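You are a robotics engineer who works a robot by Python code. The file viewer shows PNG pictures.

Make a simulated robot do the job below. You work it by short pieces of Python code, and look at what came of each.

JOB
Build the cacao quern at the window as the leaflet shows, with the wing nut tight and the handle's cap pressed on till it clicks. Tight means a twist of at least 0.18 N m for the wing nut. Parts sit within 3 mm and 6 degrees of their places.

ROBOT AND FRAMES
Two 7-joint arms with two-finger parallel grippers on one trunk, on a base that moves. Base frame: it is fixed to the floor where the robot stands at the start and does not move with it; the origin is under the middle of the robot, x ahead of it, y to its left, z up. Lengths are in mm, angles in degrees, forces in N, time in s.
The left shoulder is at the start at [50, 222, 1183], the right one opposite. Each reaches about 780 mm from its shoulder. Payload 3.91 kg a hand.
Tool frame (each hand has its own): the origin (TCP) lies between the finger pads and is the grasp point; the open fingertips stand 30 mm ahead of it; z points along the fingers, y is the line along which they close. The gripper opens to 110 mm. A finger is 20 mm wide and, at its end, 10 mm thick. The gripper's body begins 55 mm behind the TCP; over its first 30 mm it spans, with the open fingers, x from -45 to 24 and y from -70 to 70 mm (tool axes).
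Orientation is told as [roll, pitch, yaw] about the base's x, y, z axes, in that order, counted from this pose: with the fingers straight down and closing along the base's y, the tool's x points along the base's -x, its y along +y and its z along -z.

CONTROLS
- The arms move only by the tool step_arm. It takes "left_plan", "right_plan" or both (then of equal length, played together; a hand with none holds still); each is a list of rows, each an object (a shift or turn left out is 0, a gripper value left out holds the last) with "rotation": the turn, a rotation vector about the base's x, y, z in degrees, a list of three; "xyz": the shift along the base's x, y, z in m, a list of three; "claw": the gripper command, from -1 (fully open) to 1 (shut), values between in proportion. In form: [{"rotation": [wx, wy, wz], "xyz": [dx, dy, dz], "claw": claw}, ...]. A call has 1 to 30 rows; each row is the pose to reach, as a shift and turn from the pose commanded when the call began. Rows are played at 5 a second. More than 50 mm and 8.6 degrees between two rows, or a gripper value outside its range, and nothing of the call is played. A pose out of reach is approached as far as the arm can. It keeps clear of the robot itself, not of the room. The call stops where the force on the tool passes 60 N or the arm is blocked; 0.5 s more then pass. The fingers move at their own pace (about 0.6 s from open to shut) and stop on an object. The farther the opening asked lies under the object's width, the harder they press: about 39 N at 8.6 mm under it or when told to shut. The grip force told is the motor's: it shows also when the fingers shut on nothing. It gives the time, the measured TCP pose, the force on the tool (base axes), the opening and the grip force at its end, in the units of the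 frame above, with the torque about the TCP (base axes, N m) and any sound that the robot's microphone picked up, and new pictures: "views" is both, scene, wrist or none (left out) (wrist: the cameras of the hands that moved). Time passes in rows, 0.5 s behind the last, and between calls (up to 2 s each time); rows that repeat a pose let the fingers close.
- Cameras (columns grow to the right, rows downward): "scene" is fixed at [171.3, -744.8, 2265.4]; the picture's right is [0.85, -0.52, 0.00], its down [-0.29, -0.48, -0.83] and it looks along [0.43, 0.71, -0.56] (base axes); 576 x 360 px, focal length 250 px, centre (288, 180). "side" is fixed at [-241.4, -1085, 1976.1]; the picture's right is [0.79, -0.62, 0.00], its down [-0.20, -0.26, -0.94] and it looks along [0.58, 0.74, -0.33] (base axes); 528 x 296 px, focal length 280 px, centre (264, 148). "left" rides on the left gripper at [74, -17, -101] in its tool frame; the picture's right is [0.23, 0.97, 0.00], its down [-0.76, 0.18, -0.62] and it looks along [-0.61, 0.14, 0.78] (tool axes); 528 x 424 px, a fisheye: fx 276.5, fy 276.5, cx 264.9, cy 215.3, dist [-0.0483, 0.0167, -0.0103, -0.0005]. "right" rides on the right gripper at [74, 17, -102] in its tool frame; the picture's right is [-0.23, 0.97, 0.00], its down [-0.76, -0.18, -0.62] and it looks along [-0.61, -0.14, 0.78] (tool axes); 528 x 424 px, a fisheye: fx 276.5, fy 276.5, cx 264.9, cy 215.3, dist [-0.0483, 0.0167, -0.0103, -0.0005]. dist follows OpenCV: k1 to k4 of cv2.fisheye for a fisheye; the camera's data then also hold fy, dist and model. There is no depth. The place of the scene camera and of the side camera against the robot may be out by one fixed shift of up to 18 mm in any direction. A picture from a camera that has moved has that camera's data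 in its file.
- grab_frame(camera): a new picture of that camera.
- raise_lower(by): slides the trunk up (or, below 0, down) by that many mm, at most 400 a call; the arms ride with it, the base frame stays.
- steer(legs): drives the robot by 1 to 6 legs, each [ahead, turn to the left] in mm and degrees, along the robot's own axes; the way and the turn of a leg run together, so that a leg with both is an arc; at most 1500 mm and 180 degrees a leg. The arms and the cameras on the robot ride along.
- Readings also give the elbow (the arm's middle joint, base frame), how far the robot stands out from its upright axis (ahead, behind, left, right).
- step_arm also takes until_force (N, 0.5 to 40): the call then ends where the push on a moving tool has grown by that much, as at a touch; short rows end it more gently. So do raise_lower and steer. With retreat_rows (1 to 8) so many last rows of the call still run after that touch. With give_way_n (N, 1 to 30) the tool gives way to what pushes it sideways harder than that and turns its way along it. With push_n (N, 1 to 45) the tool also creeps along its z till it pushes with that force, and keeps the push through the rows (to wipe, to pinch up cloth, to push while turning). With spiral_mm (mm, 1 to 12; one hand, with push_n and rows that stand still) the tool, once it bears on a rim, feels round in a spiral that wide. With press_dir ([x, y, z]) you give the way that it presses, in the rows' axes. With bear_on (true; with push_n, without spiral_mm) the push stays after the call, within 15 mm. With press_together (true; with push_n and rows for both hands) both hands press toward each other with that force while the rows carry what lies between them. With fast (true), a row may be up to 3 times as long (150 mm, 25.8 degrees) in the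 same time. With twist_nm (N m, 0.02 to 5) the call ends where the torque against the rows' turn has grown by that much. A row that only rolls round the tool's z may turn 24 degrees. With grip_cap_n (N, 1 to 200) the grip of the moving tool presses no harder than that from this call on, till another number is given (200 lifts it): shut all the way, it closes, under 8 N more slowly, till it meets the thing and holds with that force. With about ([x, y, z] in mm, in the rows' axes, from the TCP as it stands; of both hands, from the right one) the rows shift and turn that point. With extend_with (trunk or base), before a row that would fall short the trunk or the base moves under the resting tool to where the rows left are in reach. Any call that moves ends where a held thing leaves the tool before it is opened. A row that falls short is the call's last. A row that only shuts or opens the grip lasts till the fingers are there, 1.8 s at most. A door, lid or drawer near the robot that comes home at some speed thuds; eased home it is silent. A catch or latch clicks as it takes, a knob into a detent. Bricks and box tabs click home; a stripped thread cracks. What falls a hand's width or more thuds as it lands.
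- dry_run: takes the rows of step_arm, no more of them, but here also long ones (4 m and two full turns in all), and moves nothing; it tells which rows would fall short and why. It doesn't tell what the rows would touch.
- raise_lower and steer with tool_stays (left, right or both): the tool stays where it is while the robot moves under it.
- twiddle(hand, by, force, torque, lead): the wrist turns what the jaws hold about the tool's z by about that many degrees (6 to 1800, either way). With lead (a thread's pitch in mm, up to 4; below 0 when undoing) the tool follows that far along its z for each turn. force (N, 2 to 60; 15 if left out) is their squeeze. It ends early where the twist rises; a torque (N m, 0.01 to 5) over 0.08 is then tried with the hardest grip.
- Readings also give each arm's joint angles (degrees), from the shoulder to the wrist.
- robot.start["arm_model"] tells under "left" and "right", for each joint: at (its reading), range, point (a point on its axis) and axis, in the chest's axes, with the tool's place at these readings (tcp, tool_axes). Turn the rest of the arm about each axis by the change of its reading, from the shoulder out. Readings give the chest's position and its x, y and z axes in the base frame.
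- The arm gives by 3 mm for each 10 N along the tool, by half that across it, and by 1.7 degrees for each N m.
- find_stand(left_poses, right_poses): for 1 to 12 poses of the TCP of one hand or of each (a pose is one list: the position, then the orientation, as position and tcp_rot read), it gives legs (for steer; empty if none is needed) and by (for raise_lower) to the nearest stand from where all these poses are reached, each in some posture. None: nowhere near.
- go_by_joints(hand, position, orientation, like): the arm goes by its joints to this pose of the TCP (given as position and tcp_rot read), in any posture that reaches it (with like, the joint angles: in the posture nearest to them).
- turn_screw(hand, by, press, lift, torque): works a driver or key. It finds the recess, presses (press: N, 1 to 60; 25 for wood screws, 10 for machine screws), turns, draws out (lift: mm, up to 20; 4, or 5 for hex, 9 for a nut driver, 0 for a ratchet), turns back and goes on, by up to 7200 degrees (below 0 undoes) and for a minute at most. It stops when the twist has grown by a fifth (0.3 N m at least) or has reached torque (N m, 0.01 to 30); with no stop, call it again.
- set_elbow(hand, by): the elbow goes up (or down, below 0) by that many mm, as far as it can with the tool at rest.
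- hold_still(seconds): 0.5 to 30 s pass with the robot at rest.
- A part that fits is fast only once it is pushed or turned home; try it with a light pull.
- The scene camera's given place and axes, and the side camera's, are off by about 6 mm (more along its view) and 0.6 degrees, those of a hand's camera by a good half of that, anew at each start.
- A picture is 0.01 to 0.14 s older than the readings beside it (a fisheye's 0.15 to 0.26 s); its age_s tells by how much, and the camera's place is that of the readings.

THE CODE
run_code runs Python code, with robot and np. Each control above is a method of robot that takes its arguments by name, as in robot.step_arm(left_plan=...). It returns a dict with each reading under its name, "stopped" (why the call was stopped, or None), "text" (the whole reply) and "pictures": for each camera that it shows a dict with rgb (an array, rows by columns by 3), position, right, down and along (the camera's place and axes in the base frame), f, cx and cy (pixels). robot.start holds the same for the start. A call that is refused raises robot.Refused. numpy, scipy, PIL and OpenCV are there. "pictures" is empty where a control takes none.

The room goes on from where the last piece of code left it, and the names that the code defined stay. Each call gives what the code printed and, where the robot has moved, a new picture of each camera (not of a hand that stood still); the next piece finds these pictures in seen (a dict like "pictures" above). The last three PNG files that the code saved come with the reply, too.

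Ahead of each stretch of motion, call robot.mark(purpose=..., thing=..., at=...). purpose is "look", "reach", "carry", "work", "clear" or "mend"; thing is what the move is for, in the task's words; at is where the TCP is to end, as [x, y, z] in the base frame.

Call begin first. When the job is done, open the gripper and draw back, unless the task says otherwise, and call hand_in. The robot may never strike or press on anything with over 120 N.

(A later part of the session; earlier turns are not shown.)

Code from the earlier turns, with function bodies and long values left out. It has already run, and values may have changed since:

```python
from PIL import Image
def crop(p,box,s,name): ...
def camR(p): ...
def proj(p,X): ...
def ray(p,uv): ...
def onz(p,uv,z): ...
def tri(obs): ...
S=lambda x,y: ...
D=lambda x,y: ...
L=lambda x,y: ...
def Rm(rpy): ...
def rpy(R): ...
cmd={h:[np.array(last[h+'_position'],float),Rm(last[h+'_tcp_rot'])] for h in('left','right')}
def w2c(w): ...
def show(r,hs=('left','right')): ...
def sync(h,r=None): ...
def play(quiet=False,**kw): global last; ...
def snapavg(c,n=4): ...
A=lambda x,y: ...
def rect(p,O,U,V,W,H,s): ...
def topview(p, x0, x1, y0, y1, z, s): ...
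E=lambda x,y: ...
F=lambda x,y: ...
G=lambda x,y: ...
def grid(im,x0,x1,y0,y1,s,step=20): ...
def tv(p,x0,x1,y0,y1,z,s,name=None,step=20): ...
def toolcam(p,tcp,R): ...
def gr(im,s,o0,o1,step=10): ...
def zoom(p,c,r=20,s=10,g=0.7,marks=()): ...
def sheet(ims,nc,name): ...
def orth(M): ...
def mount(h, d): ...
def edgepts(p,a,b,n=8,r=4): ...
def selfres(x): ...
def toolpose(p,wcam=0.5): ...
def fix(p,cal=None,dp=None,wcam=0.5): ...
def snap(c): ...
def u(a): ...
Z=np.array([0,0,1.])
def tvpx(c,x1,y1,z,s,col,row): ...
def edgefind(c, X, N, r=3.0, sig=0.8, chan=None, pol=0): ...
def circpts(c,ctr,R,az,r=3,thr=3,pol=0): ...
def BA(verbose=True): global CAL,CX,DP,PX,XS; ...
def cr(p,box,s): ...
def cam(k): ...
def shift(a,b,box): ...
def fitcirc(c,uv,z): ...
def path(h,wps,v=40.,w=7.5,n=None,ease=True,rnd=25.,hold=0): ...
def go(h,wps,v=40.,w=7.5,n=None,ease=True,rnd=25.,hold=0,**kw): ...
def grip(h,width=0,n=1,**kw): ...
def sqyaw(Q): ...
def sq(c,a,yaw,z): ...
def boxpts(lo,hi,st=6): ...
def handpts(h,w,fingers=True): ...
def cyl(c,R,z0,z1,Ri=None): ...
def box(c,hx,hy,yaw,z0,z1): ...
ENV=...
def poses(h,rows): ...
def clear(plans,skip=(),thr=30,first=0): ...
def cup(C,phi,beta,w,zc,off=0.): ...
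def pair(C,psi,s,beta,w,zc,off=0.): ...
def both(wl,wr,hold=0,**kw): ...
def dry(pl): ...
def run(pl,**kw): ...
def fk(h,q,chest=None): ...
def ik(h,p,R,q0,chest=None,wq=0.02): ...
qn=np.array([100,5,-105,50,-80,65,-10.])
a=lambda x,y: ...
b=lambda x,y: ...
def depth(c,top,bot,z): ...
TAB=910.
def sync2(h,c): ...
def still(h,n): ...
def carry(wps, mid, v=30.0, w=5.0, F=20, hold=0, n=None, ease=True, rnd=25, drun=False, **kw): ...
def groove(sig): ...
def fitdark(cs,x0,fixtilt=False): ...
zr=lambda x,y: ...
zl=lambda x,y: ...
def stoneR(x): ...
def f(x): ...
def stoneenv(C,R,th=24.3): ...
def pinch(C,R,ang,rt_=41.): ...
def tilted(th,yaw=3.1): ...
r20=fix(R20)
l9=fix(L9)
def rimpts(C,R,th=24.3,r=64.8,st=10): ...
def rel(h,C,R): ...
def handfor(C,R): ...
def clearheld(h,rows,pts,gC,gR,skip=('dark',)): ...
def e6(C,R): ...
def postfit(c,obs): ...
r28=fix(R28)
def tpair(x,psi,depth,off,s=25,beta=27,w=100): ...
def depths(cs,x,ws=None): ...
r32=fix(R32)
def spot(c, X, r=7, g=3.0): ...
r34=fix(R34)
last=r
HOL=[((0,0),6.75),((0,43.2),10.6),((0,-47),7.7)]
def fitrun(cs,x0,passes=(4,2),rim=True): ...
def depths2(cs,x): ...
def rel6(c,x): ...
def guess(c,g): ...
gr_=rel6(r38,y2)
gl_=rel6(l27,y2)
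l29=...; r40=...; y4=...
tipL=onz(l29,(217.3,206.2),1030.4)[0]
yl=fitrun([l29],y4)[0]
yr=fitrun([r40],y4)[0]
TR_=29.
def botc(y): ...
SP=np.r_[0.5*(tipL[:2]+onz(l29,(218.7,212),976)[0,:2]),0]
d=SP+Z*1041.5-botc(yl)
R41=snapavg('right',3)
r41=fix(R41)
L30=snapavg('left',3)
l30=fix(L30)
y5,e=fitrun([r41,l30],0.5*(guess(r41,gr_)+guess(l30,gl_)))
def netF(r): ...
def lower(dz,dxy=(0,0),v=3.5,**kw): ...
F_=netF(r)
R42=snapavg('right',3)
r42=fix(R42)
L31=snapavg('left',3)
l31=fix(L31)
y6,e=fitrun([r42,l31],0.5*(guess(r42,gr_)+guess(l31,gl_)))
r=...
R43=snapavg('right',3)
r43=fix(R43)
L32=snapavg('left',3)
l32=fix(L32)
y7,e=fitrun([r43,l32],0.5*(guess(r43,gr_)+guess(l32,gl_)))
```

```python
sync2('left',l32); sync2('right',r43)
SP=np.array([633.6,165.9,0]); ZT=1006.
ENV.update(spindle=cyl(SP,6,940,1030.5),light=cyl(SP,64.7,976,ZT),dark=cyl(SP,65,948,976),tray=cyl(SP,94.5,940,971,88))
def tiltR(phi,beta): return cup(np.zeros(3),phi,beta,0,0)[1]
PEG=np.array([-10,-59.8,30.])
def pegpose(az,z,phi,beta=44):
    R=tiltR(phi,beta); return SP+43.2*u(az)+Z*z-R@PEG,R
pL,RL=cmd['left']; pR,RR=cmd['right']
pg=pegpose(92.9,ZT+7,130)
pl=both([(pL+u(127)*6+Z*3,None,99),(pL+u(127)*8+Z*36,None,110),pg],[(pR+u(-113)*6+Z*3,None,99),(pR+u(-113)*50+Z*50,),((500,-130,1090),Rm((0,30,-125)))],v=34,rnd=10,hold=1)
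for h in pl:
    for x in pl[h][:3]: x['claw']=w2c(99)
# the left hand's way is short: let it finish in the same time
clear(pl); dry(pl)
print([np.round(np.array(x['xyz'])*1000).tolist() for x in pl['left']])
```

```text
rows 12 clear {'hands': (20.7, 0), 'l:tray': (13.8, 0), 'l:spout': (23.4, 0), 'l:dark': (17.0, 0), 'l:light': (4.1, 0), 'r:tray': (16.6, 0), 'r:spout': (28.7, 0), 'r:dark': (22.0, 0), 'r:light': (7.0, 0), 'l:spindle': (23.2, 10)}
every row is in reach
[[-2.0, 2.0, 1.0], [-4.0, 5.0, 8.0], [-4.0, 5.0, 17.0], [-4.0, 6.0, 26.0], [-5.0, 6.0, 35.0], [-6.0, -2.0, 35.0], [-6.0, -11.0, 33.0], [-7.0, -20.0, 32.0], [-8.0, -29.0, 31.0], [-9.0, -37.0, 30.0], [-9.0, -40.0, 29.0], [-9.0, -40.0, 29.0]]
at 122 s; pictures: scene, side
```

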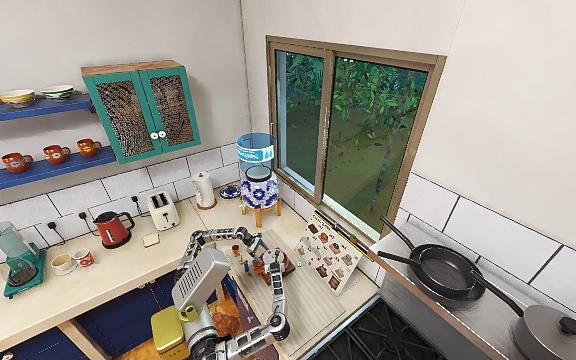

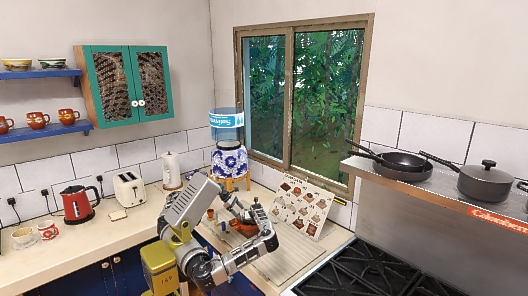

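```python
PARK=(SP+225*u(-113)+Z*1050,tiltR(-113,75))
pl=both([(pL+u(127)*6+Z*3,None,99),(pL+u(127)*8+Z*36,None,110),pg],[(pR+u(-113)*8+Z*3,None,99),(pR+u(-113)*60+Z*22,tiltR(-114,52)),PARK],v=25,w=5,rnd=10,hold=1)
for h in pl:
    for x in pl[h][:3]: x['claw']=w2c(99)
clear(pl); t=robot.dry_run(left_plan=pl['left'],right_plan=pl['right'])['text']; print(t)
if 'every row' in t:
    robot.mark(purpose='reach',thing='feed hole of the runner stone',at=(pg[0]-Z*13).tolist())
    r=run(pl); print(r['right_elbow'],r['left_elbow'])
    R44=snapavg('right',3); r44=fix(R44); L33=snapavg('left',3); l33=fix(L33)
    y8,e=fitrun([l33],y7); print(y8,e,l33['tcp']+l33['R']@PEG,y8[:3]+stoneR(y8)@np.array([0,43.2,0]))
```

```text
rows 11 clear {'hands': (19.2, 0), 'l:tray': (13.9, 0), 'l:spout': (23.5, 0), 'l:dark': (17.3, 0), 'l:light': (4.3, 0), 'r:tray': (13.9, 0), 'r:spout': (26.1, 0), 'r:dark': (19.3, 0), 'r:light': (6.0, 0), 'l:spindle': (23.2, 9)}
every row is in reach
left p [ 578.7  176.5 1041.5] rot [  0.2  44.7 129.8] F [-0.5 -0.1 -0.4] T [ 0.02  0.   -0.01] w 109.8 g 0.0 q [ 83.  60. -66. 109. -86.  64.  -2.]
right p [ 545.9  -40.  1050.1] rot [   0.2   75.1 -112.7] F [0.1 0.7 1. ] T [-0.02  0.   -0.02] w 98.9 g 0.1 q [ 89.  55. -88. 118. -74.  16. -17.]
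t 124.6 stopped: None {"left joints allow a turn about the tool's z of": [170.0, -170.0], "right joints allow a turn about the tool's z of": [320.0, -160.0], 'stops so far': '2, the hardest at 104 N'}
[327.0, -456.1, 1094.8] [299.6, 469.0, 1085.7]
[ 634.2   163.87 1005.39    0.33    0.56    3.01] 0.07 [ 632.79  204.12 1012.82] [ 631.93  207.   1005.66]
at 125 s; pictures: scene, right, left, side
```

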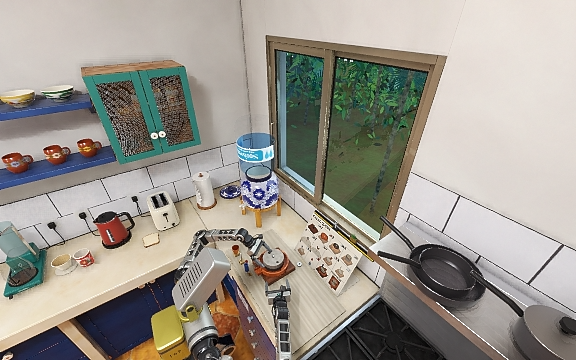

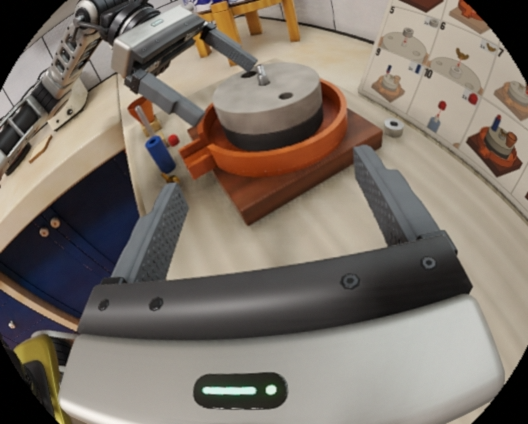

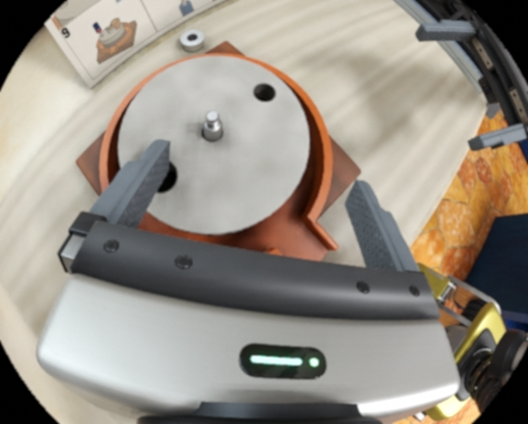

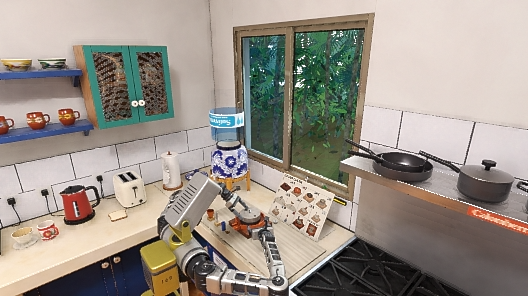

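```python
sync2('left',l33); SP0=SP.copy(); SP=np.r_[y8[:2],0]; ZT=1005.7
ENV.update(spindle=cyl(SP,6,940,1030.5))
r=go('left',[pegpose(93,ZT+2,130),pegpose(93,ZT-6.5,130)],v=3.5,ease=False,rnd=0,until_force=3)
if not r['stopped']:
    wps=[pegpose(93+183*t,ZT-6.5,130+38*t) for t in np.linspace(0,1,19)[1:]]
    rows=path('left',wps,v=7.5,rnd=0,hold=1); clear({'left':rows},skip=('light',)); dry({'left':rows})
    L34=snapavg('left',2); l34=fix(L34); R45=snapavg('right',2)
    sheet([zoom(L34,(165,165),40,9,0.7),zoom(R45,(250,72),40,9,0.7)],2,'a.png')
```

```text
left p [ 577.3  181.3 1027.5] rot [ -0.4  44.  129.6] F [0.4 0.2 0.4] T [0.01 0.04 0.01] w 109.8 g 0.0 q [ 82.  61. -67. 110. -87.  62.  -2.]
t 126.0 stopped: None {"left joints allow a turn about the tool's z of": [170.0, -170.0], 'stops so far': '2, the hardest at 104 N'}
rows 28 clear {'l:tray': (28.3, 0), 'l:spindle': (21.8, 9), 'l:dark': (23.2, 27), 'hands': (7.7, 24)}
every row is in reach
at 126 s; pictures: scene, left, side, a.png
```

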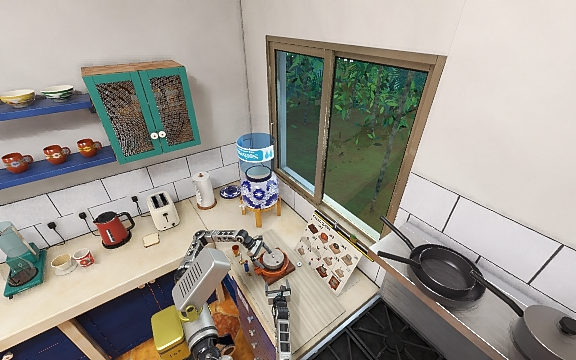

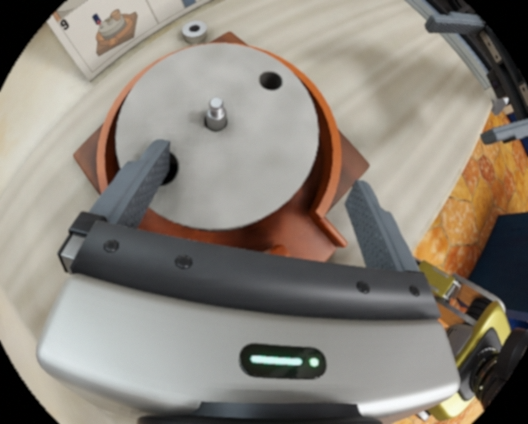

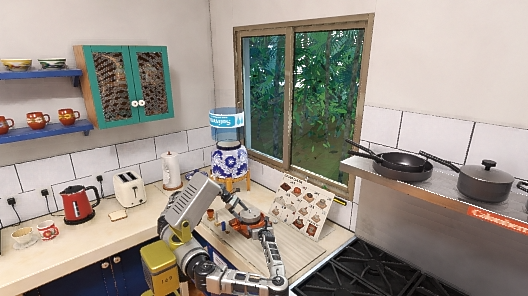

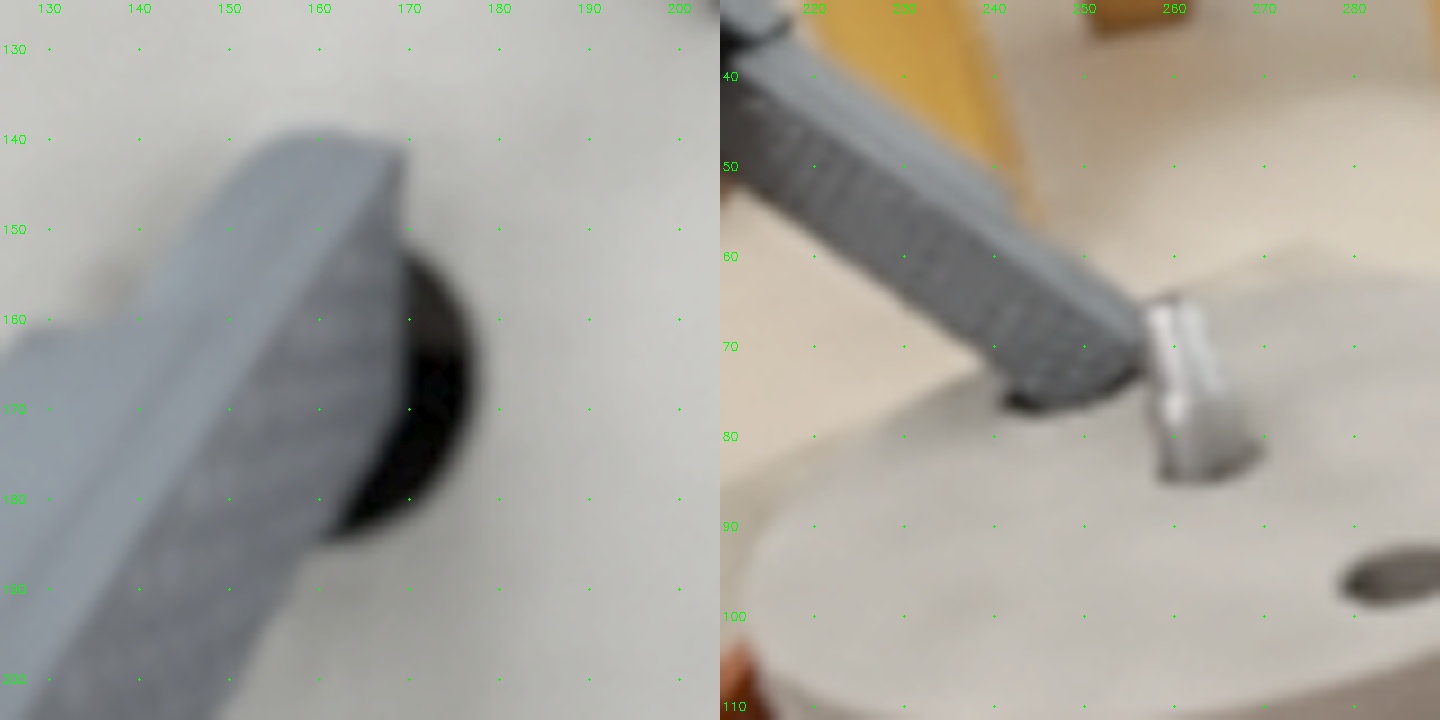

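```python
HOL_=HOL; HOL=[HOL_[2]]
y9,e=fitrun([l34],y8); HOL=HOL_; print(y9,e,l34['tcp'],cmd['left'][0])
sync2('left',l34); SP=np.r_[y9[:2],0]
wps=[pegpose(93+183*t,ZT-6.8,130+25*t) for t in np.linspace(0,1,19)[1:]]
rows=path('left',wps,v=7.5,rnd=0,hold=1); n=len(rows)
rr=path('right',[(cmd['right'][0]+u(-105)*35,)],n=8); rr+=[rr[-1]]*(n-8)
pl={'left':rows,'right':rr}; clear(pl,skip=('light',))
robot.mark(purpose='work',thing='light runner stone',at=wps[-1][0].tolist())
r=run(pl,until_force=16)
L35=snapavg('left',3); l35=fix(L35); R46=snapavg('right',3); r46=fix(R46)
tv(l35,545,725,75,255,ZT,5,'a.png');
```

```text
[ 633.65  166.51 1003.16   -1.13    0.43    2.77] 0.08 [ 577.26  181.29 1027.46] [ 577.36  179.02 1027.73]
rows 26 clear {'l:tray': (27.8, 0), 'l:spindle': (18.7, 25), 'l:dark': (22.9, 25)}
left p [ 553.7  106.9 1033.6] rot [ -1.7  44.3 146.3] F [ 1.3 -0.5  0. ] T [0.   0.03 0.  ] w 109.8 g 0.1 q [  86.   49.  -72.  122. -113.   71.   42.]
right p [ 536.9  -73.  1049.9] rot [  -0.2   75.  -113. ] F [ 0.3  0.3 -0.6] T [ 0.01  0.01 -0.01] w 98.9 g 0.0 q [ 83.  61. -82. 119. -65.  21. -28.]
t 130.8 stopped: stopped in row 17 (left hand): the force on the tool changed by as much as was asked; the commanded pose now lies on the row's line, as far along as the tool got {"left joints allow a turn about the tool's z of": [220.0, -160.0], "right joints allow a turn about the tool's z of": [310.0, -150.0], 'stops so far': '2, the hardest at 104 N', 'stopped in row 17 (left hand)': "the force on the tool changed by as much as was asked; the commanded pose now lies on the row's line, as far along as the tool got"}
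at 131 s; pictures: scene, right, left, side, a.png
```

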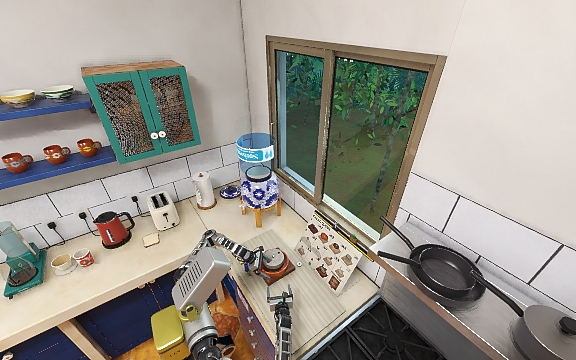

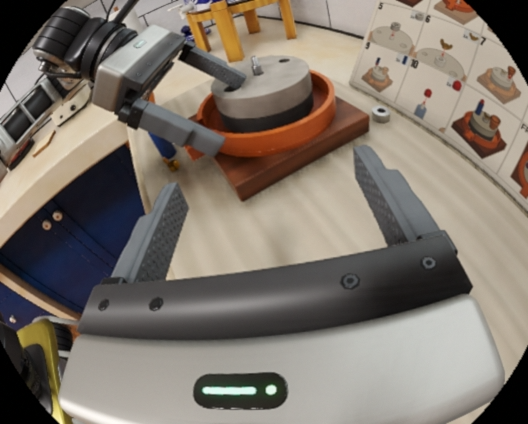

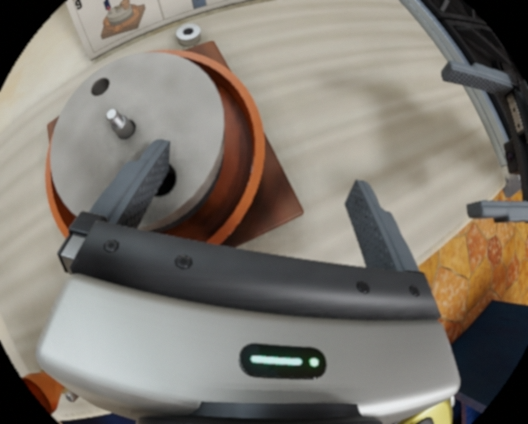

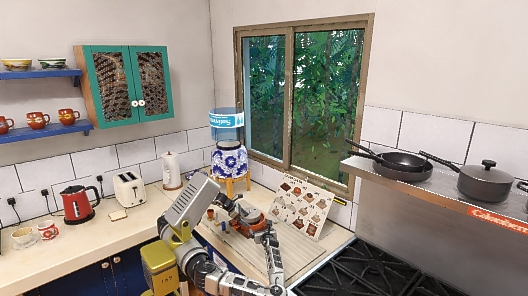

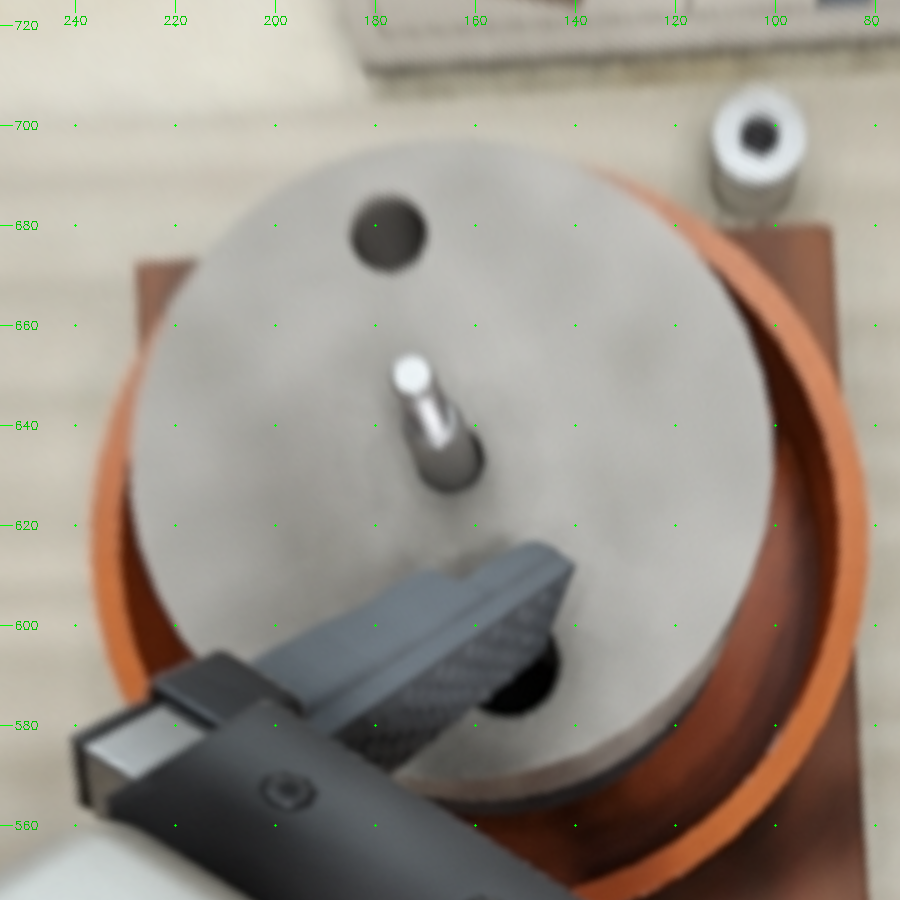

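```python
HOL=[HOL_[2]]
y10,e=fitrun([l35],np.array([633.3,165,1006,0,0,105.5])); HOL=HOL_; print(y10,e,l35['tcp']+l35['R']@PEG)
sync2('left',l35); SP=np.array([633.3,165.0,0]); a0=195.6
def pegpose(az,z,phi,beta=44):
    R=tiltR(phi,beta); b=np.radians(beta); o=(np.tan(b)-1/np.tan(b))*3.5
    return SP+43.2*u(az)-o*u(phi)+Z*z-R@PEG,R
w0=[pegpose(a0,ZT-2,150,50),pegpose(a0+1,ZT-7.3,154,55)]
wps=[pegpose(a0+1+(277-a0-1)*t,ZT-7.3,154+6*t,55) for t in np.linspace(0,1,10)[1:]]
rows=path('left',w0+wps,v=5.5,w=2.5,rnd=0,hold=1); clear({'left':rows},skip=('light',)); dry({'left':rows})
r=play(left_plan=rows,until_force=24)
L36=snapavg('left',3); l36=fix(L36); R47=snapavg('right',3); r47=fix(R47)
tv(l36,545,725,75,255,ZT,5,'a.png');
```

```text
[ 633.47  165.18 1005.21   -0.53    0.26  105.28] 0.06 [ 597.18  150.52 1005.61]
rows 22 clear {'l:spindle': (21.5, 20), 'l:dark': (22.4, 6)}
every row is in reach
left p [ 597.3   72.9 1027.8] rot [ -1.4  55.2 160.3] F [-11.6   4.6   8. ] T [ 0.5  -0.11  0.92] w 109.8 g 0.0 q [  82.   38.  -75.  118. -138.   75.   62.]
t 135.4 stopped: None {"left joints allow a turn about the tool's z of": [290.0, -150.0], 'stops so far': '2, the hardest at 104 N'}
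at 135 s; pictures: scene, left, side, a.png
```

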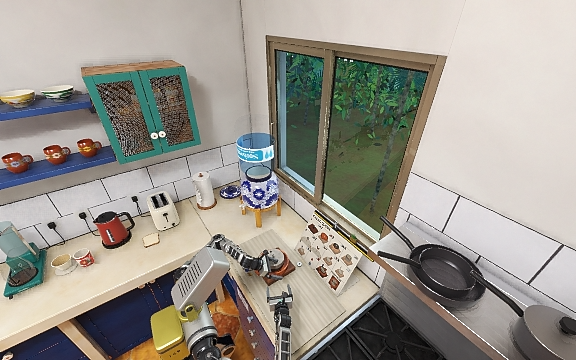

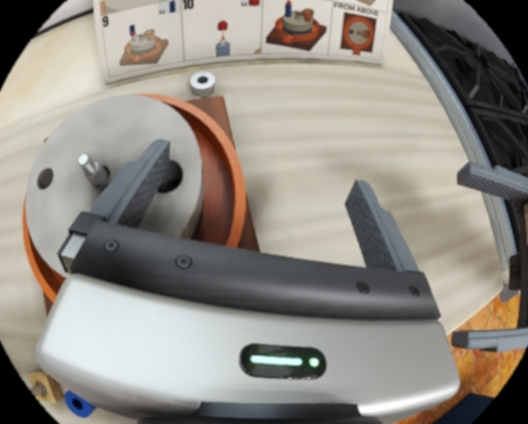

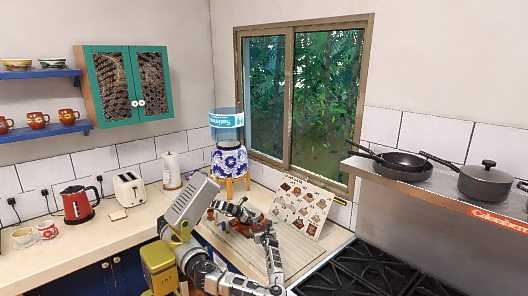

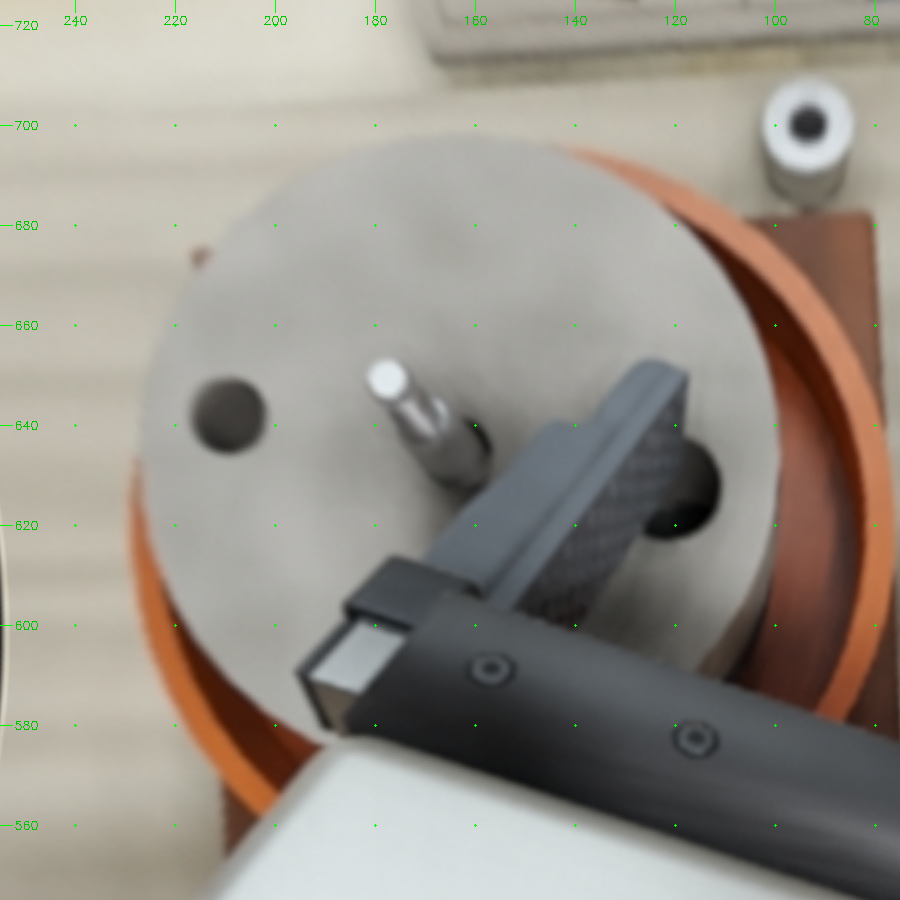

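```python
r=go('left',[(cmd['left'][0]+9.6*u(358),)],v=3.2,ease=False,hold=1)
L37=snapavg('left',3); l37=fix(L37)
tv(l37,545,725,75,255,ZT,5,'a.png');
```

```text
left p [ 608.1   74.6 1029. ] rot [ -1.2  55.1 161. ] F [-15.3   6.6   7. ] T [ 0.53 -0.01  1.14] w 109.8 g 0.1 q [  83.   38.  -74.  116. -138.   74.   61.]
t 136.6 stopped: None {"left joints allow a turn about the tool's z of": [290.0, -150.0], 'stops so far': '2, the hardest at 104 N'}
at 137 s; pictures: scene, left, side, a.png
```

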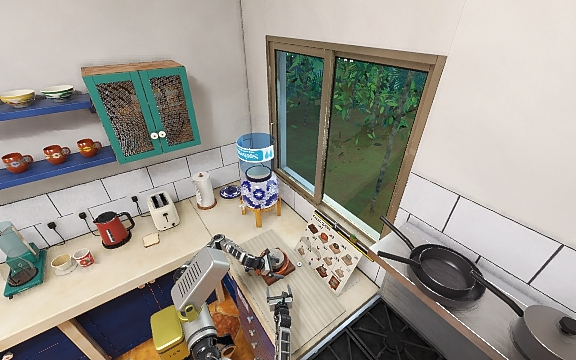

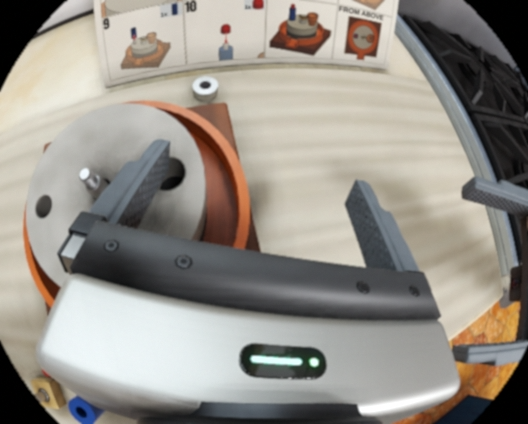

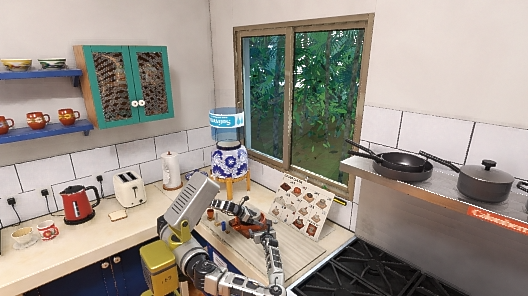

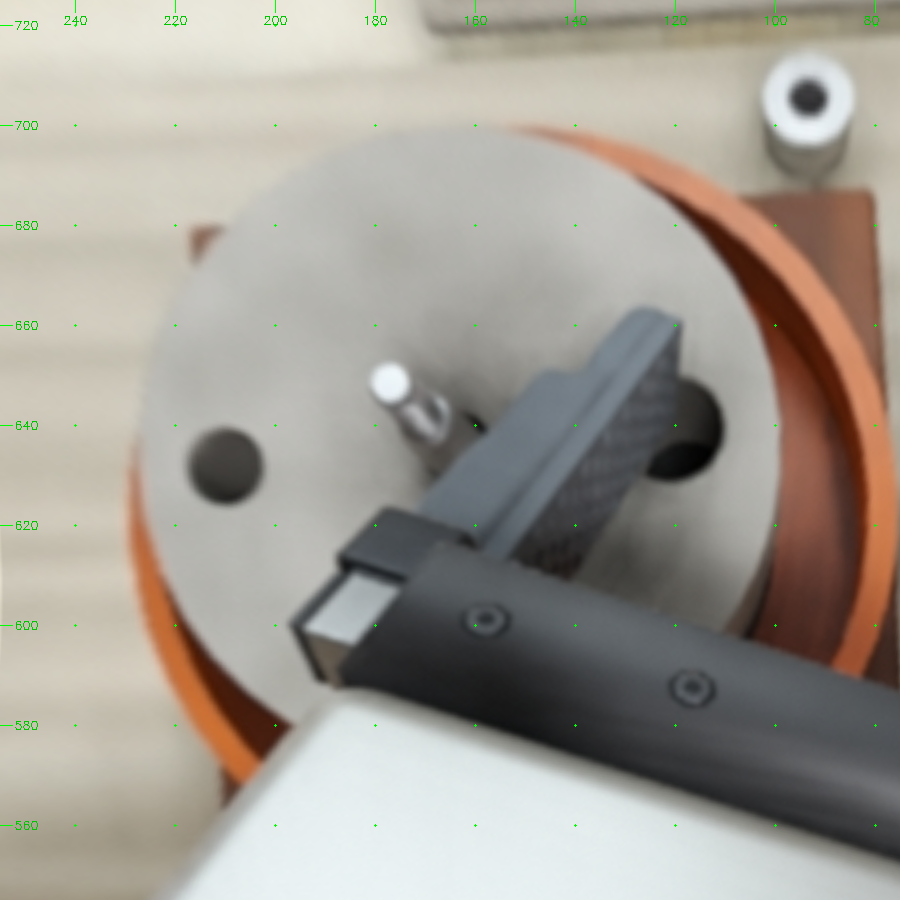

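```python
def blobctr(c,X,r=14):
    uv=proj(c,X)[0]; return uv
obs=[(l35,tvpx(l35,725,255,ZT,5,760,134)),(l37,tvpx(l37,725,255,ZT,5,809,97)),(r20,(355.5,110.4)),(r28,(424.5,74.5)),(r32,(443.5,169.5))]
W,res=tri(obs); print(W,res)
sheet([zoom(c,proj(c,W)[0],22,9,0.9,marks=proj(c,[W])) for c in(r28,r32,r34,r43,l37,l33,l9,r47)],4,'a.png')
```

```text
[777.53  89.33 926.26] [array([-0. , -0.9]), array([-0.5,  1. ]), array([0.2, 0.4]), array([ 0.6, -0. ]), array([-0.6, -0.6])]
at 137 s; pictures: a.png
```

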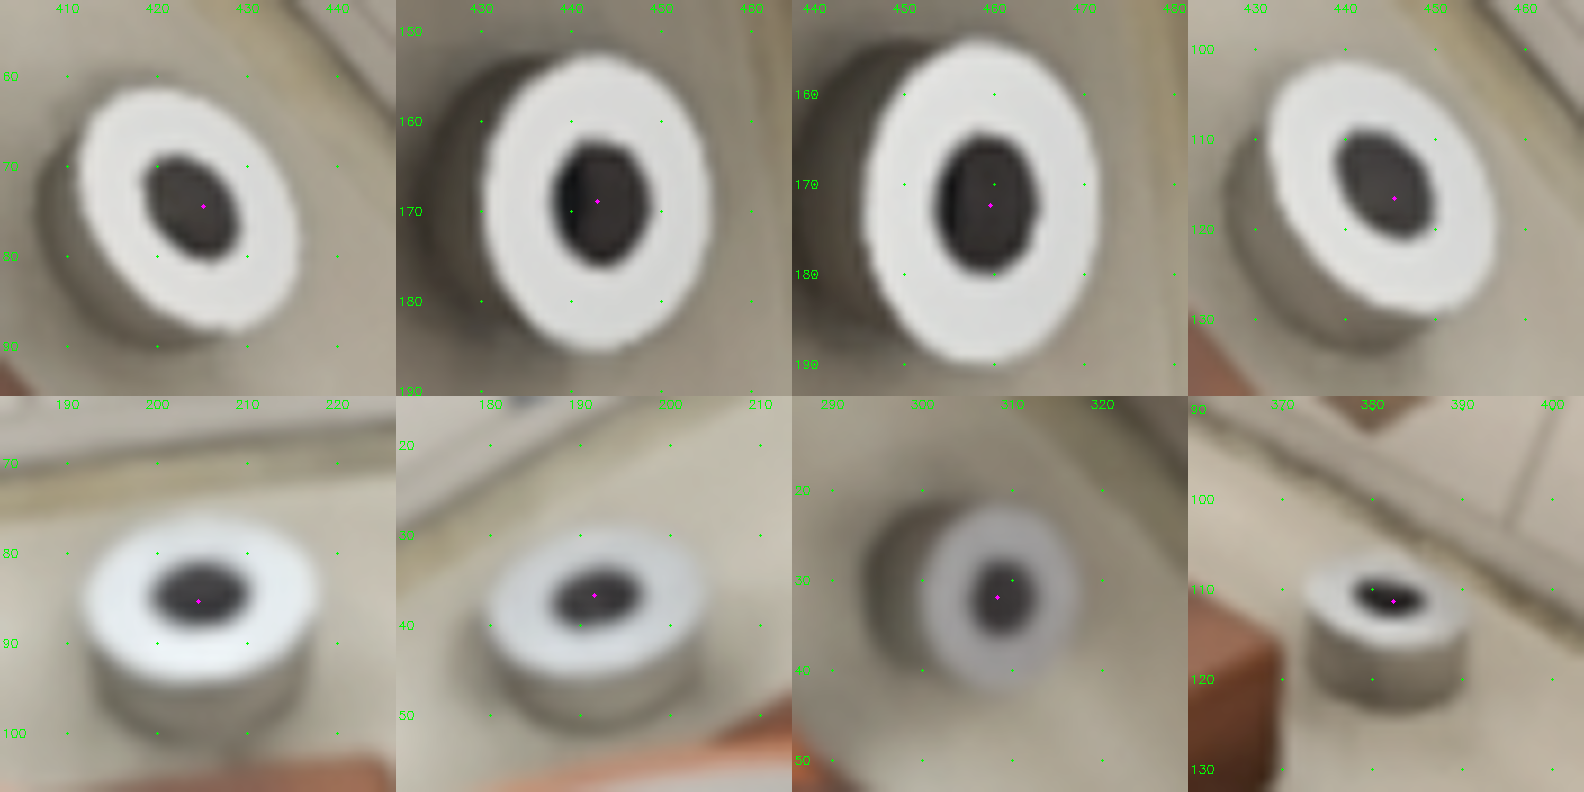

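```python
SP=np.array([633.8,164.6,0]); ENV.update(spindle=cyl(SP,6,940,1030.5),spacer=cyl(W,15,TAB,926.3))
def tipgrip(C,zlow,phi,beta,inset=4.):
    # lowest pad corner at zlow, 'inset' outside the part's axis
    R=tiltR(phi,beta); return np.r_[C[:2],zlow]+inset*u(phi)-R@np.array([-10,0,30.]),R
WG=tipgrip(W,TAB+3,165,21,6); print(WG[0])
sync2('left',l37); pL,RL=cmd['left']
pre=(WG[0]+Z*32+u(165)*4,WG[1])
wps=[(pL+np.array([-9,2,4]),),(pL+np.array([-6,0,32]),tiltR(161,50)),((720,95,1050),tiltR(165,28),46),(pre[0]+Z*30,pre[1]),pre]
rows=path('left',wps,v=30,w=6,rnd=12,hold=1)
for x in rows[:5]: x['claw']=-1.
clear({'left':rows}); dry({'left':rows})
X=WG[0]+handpts('left',46)@WG[1].T; print({k:round(float(g(X).min()),1) for k,g in ENV.items() if g(X).min()<35}); print(ik('left',*WG,qn))
dry({'left':path('left',wps+[WG])})
```

```text
[770.37  91.25 944.59]
rows 12 clear {'l:spindle': (20.0, 0), 'l:light': (1.0, 0), 'l:base': (23.8, 10), 'l:spacer': (21.2, 10)}
every row is in reach
{'table': 3.0, 'base': 16.1, 'tray': 8.8, 'dark': 24.9, 'light': 14.4, 'spacer': 8.0, 'leaflet': 22.1}
(array([  94.61,   -1.42, -104.34,   20.84,  -77.34,   68.5 ,    7.  ]), np.float64(0.02510008465865469))
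every row is in reach
at 137 s; pictures: scene, side
```

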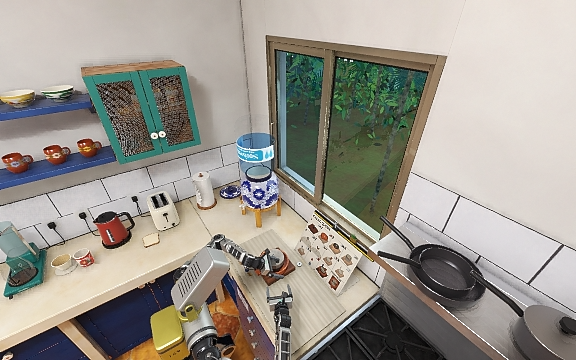

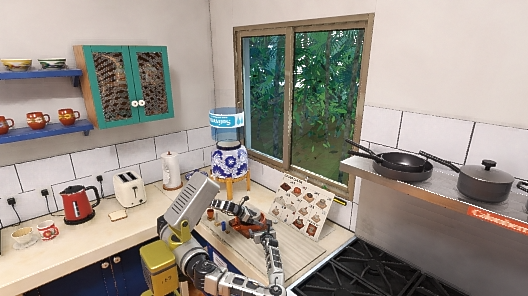

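```python
cmd['left'][0]=cmd['left'][0]+np.array([4,-1.7,-2.]); pL=cmd['left'][0]
WG=tipgrip(W,TAB+3,165,22,6); pre=(WG[0]+Z*30+u(165)*3,WG[1])
wps=[(pL+np.array([-11,3,7]),),(pL+np.array([-10,1,36]),tiltR(161,50)),((720,95,1050),tiltR(165,28),46),(pre[0]+Z*30,pre[1]),pre]
rows=path('left',wps,v=24,w=5,rnd=10,hold=2)
for x in rows[:6]: x['claw']=-1.
clear({'left':rows})
robot.mark(purpose='reach',thing='spacer',at=WG[0].tolist())
r=play(left_plan=rows)
L38=snapavg('left',3); l38=fix(L38)
print(l38['tcp'],pre[0])
c1=fitcirc(l38,circpts(l38,W,6.7,np.r_[0:360:15],r=7,pol=1),926.3); print(c1)
print(fitcirc(l38,circpts(l38,np.r_[c1[0][:2],926.3],15,np.r_[0:360:15],r=3,pol=-1),926.3))
```

```text
rows 16 clear {'l:spindle': (19.4, 0), 'l:dark': (28.7, 0), 'l:light': (-1.3, 0), 'l:base': (23.9, 13), 'l:spacer': (19.3, 13)}
left p [769.9  91.2 971.2] rot [  1.9  21.9 164.2] F [0.3 0.  0.5] T [-0.01  0.02 -0.02] w 45.6 g 0.1 q [  91.    1.  -73.   25. -106.   76.    7.]
t 140.0 stopped: None {'left_mean force': [0.56, -0.39, 0.06], 'right_mean force': [0.07, 0.01, -0.32], "left joints allow a turn about the tool's z of": [180.0, -160.0], 'stops so far': '2, the hardest at 104 N'}
[768.61  92.1  971.53] [766.94  92.17 974.56]
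(array([778.2 ,  90.85,   6.05]), np.float64(0.05974408970230437))
(array([778.01,  90.93,  13.69]), np.float64(0.24167144510414204))
at 140 s; pictures: scene, left, side
```

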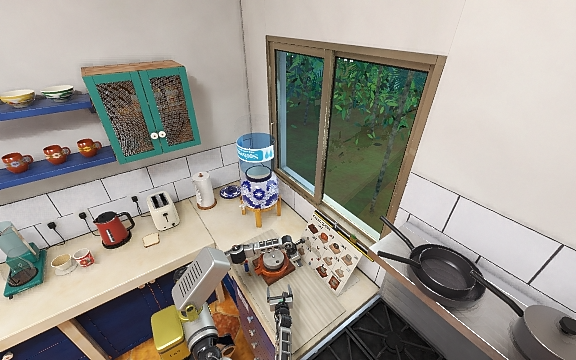

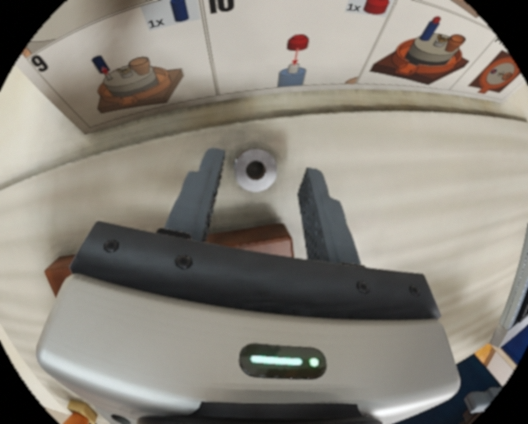

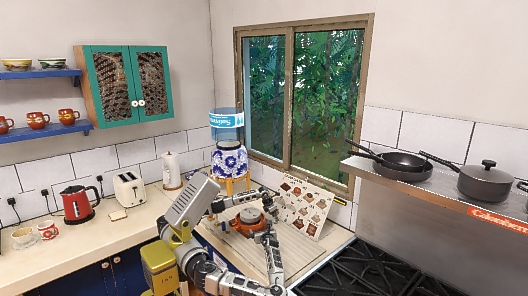

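```python
sync2('left',l38); W=np.array([778.1,90.9,926.])
WG=tipgrip(W,TAB+3,165,22,6)
r=go('left',[(WG[0]+Z*14,WG[1]),WG],v=5,ease=False,rnd=0,until_force=3,hold=1)
if not r['stopped']:
    r=grip('left',0,n=2,grip_cap_n=20)
L39=snapavg('left',3); l39=fix(L39); print(l39['tcp'],WG[0])
c1=fitcirc(l39,circpts(l39,W,6.3,np.r_[0:360:15],r=7,pol=1),926); print(c1)
sheet([zoom(L39,(262,165),50,8,0.8)],1,'a.png')
```

```text
left p [770.9  91.4 946. ] rot [ -0.4  22.3 164.9] F [-0.4  0.1 -0.2] T [0.   0.02 0.  ] w 45.6 g 0.1 q [  89.    2.  -76.   28. -108.   74.   10.]
t 141.7 stopped: None {"left joints allow a turn about the tool's z of": [180.0, -160.0], 'stops so far': '2, the hardest at 104 N'}
left p [770.9  91.6 945.9] rot [ -0.4  22.3 164.9] F [ 0.2  0.8 -1.1] T [ 0.02 -0.01  0.02] w 27.2 g 18.7 q [  89.    2.  -76.   28. -108.   74.   10.]
t 143.0 stopped: None {'left_mean force': [-0.01, -0.11, -0.17], 'right_mean force': [0.11, 0.18, -0.06], "left joints allow a turn about the tool's z of": [180.0, -160.0], 'stops so far': '2, the hardest at 104 N'}
[770.85  91.78 945.55] [770.41  92.96 944.56]
(array([779.52,  89.68,   6.24]), np.float64(0.11275165795807518))
at 143 s; pictures: scene, left, side, a.png
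```

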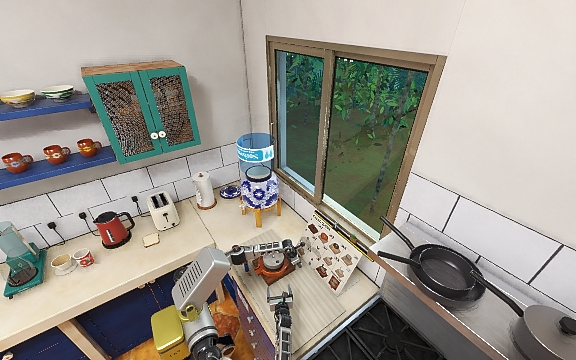

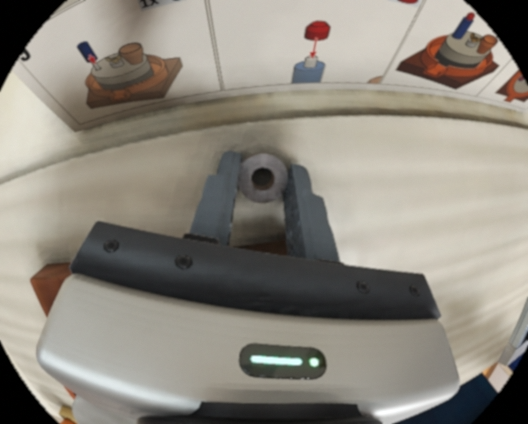

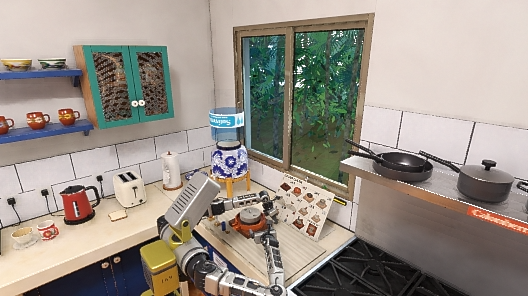

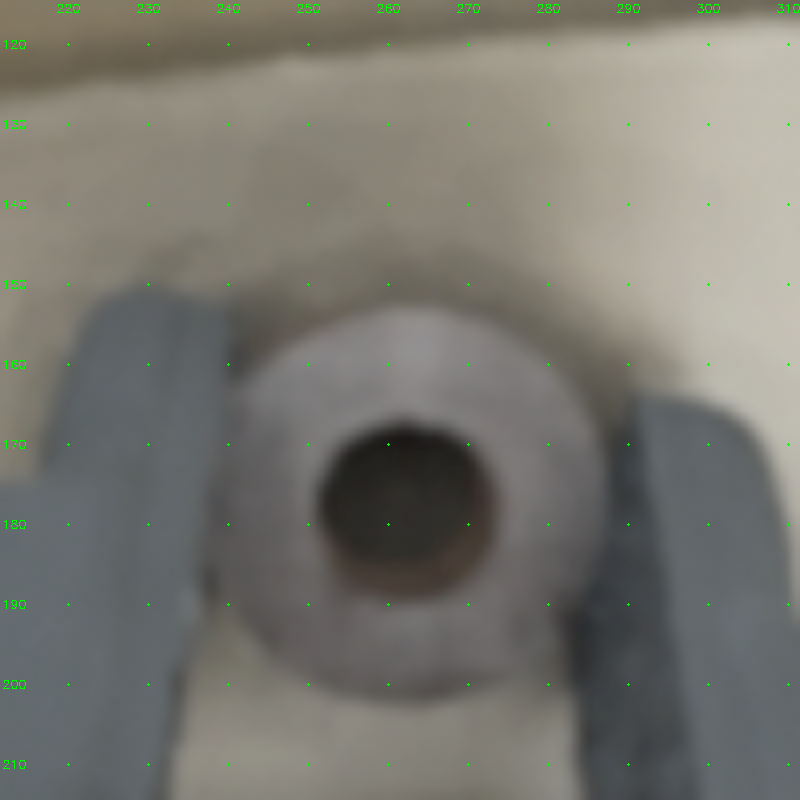

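```python
sync2('left',l39); WH=16.
wo=np.r_[c1[0][:2],926.]-l39['tcp']; wt=l39['R'].T@wo; RW=l39['R']; print(wo)
tgt=SP+Z*(1036+WH)-wo
robot.mark(purpose='carry',thing='spacer',at=(tgt-Z*30).tolist())
p=cmd['left'][0]
rows=path('left',[(p+np.array([-6,3,70]),),(p+np.array([-45,22,135]),),(tgt+Z*8,),(tgt,)],v=30,rnd=20,hold=2); clear({'left':rows},skip=('spacer',))
r=play(left_plan=rows)
L40=snapavg('left',3); l40=fix(L40); R48=snapavg('right',3); r48=fix(R48)
top=l40['tcp']+l40['R']@wt; print(top)
sheet([zoom(L40,(262,178),36,11,0.7,marks=proj(l40,[top,top-Z*WH,SP+Z*1030.4,SP+Z*1006])),zoom(R48,(255,58),36,11,0.8,marks=proj(r48,[top,top-Z*WH,SP+Z*1030.4,SP+Z*1006]))],2,'a.png')
```

```text
[  8.67  -2.1  -19.55]
rows 14 clear {'l:table': (12.5, 0), 'l:base': (22.2, 0), 'l:tray': (17.0, 0), 'l:dark': (26.5, 0), 'l:light': (15.9, 0), 'l:spindle': (9.5, 11)}
left p [ 627.1  164.9 1067.7] rot [  0.   21.9 165. ] F [-0.9 -0.6  0.1] T [0.01 0.   0.02] w 27.2 g 18.6 q [  95.   36.  -70.   88. -100.   96.   35.]
t 146.0 stopped: None {'left_mean force': [-0.08, 0.48, 0.01], 'right_mean force': [0.04, 0.4, -0.15], "left joints allow a turn about the tool's z of": [200.0, -140.0], 'stops so far': '2, the hardest at 104 N'}
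[ 634.78  162.61 1049.01]
at 146 s; pictures: scene, left, side, a.png
```

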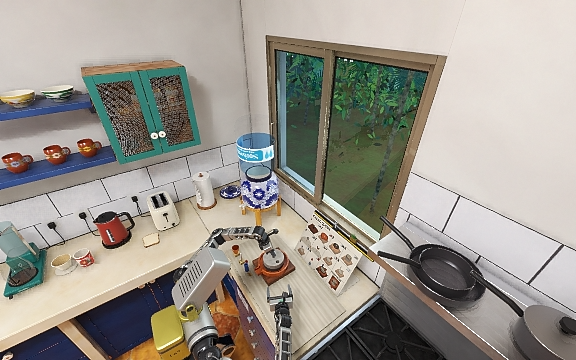

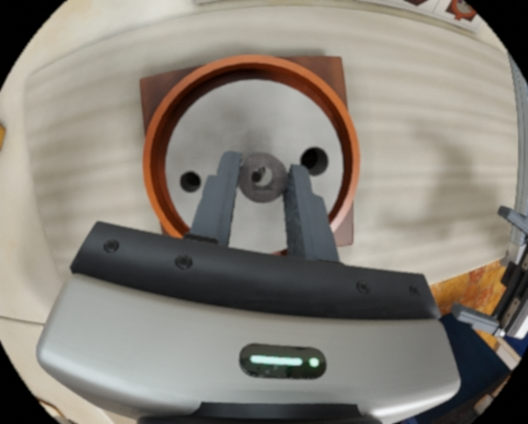

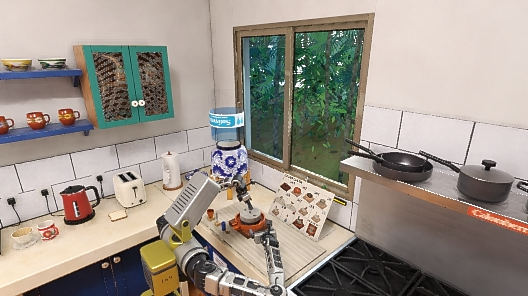

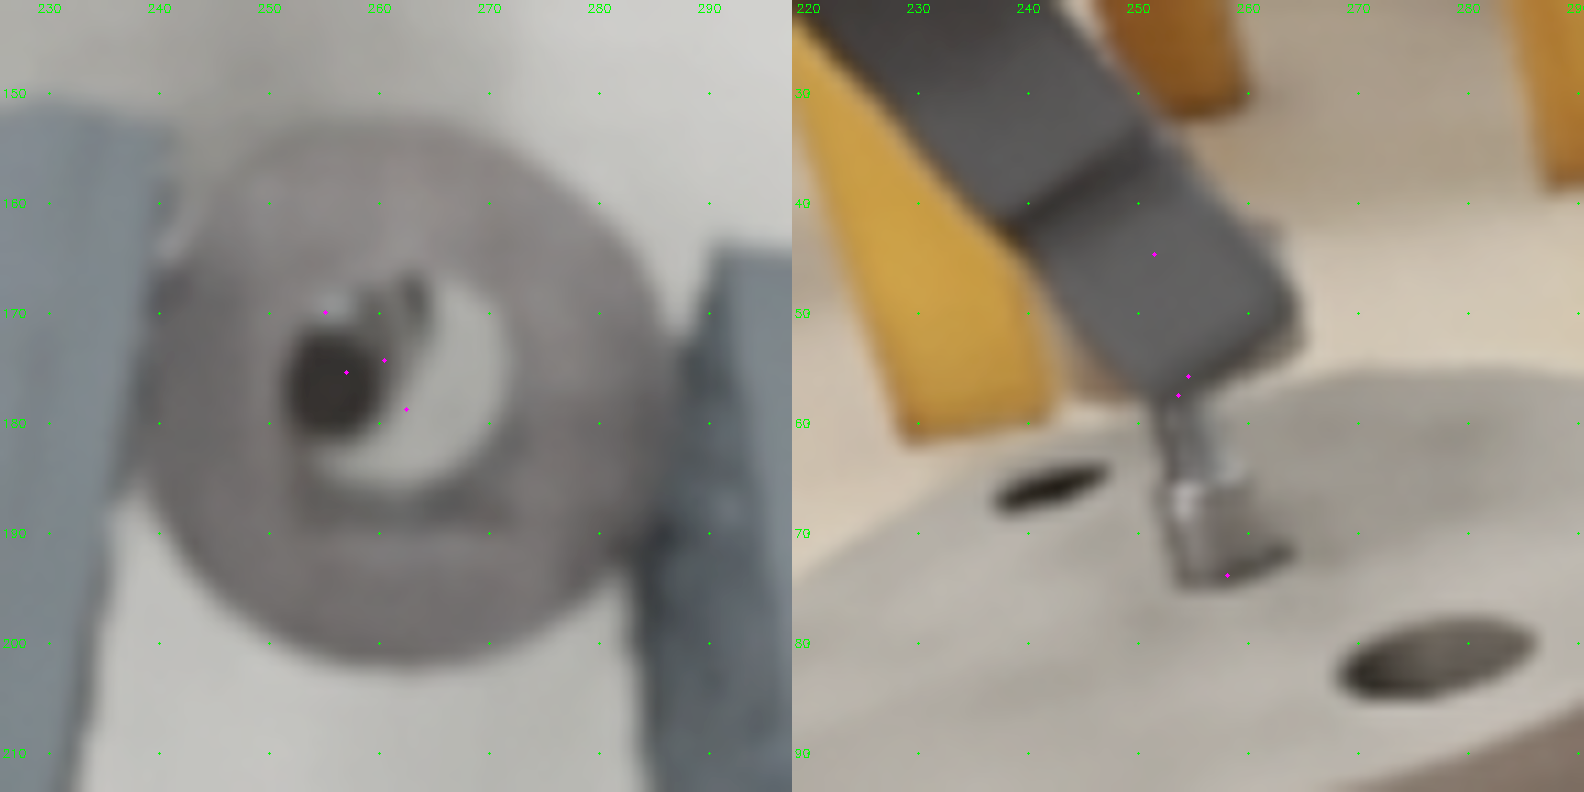

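```python
tp_=onz(l40,(255.5,176.5),1030.4)[0]; HOL=HOL_[1:]; yy,e=fitrun([l40],np.array([633.5,165.3,1006,0,0,184.7])); HOL=HOL_; print(tp_,yy,e)
d=tp_-top; d[2]=0; print(d)
sync2('left',l40); p=cmd['left'][0]
r=go('left',[(p+d,),(p+d-Z*10,)],v=3.3,ease=False,rnd=0,until_force=3,hold=1)
L41=snapavg('left',3); l41=fix(L41); top=l41['tcp']+l41['R']@wt; print(top)
sheet([zoom(L41,(262,178),36,11,0.7,marks=proj(l41,[top,np.r_[top[:2],1030.4]]))],1,'a.png')
```

```text
[ 633.15  165.57 1030.4 ] [ 633.56  164.91 1004.85   -0.57   -0.53  185.86] 0.07
[-1.62  2.95  0.  ]
left p [ 624.3  167.9 1060.1] rot [ -0.1  22.  165. ] F [ 0.3  0.1 -0.2] T [ 0.02  0.   -0.02] w 27.2 g 18.4 q [  94.   37.  -70.   90. -100.   95.   35.]
t 147.5 stopped: None {"left joints allow a turn about the tool's z of": [200.0, -140.0], 'stops so far': '2, the hardest at 104 N'}
[ 631.65  166.41 1040.94]
at 148 s; pictures: scene, left, side, a.png
```

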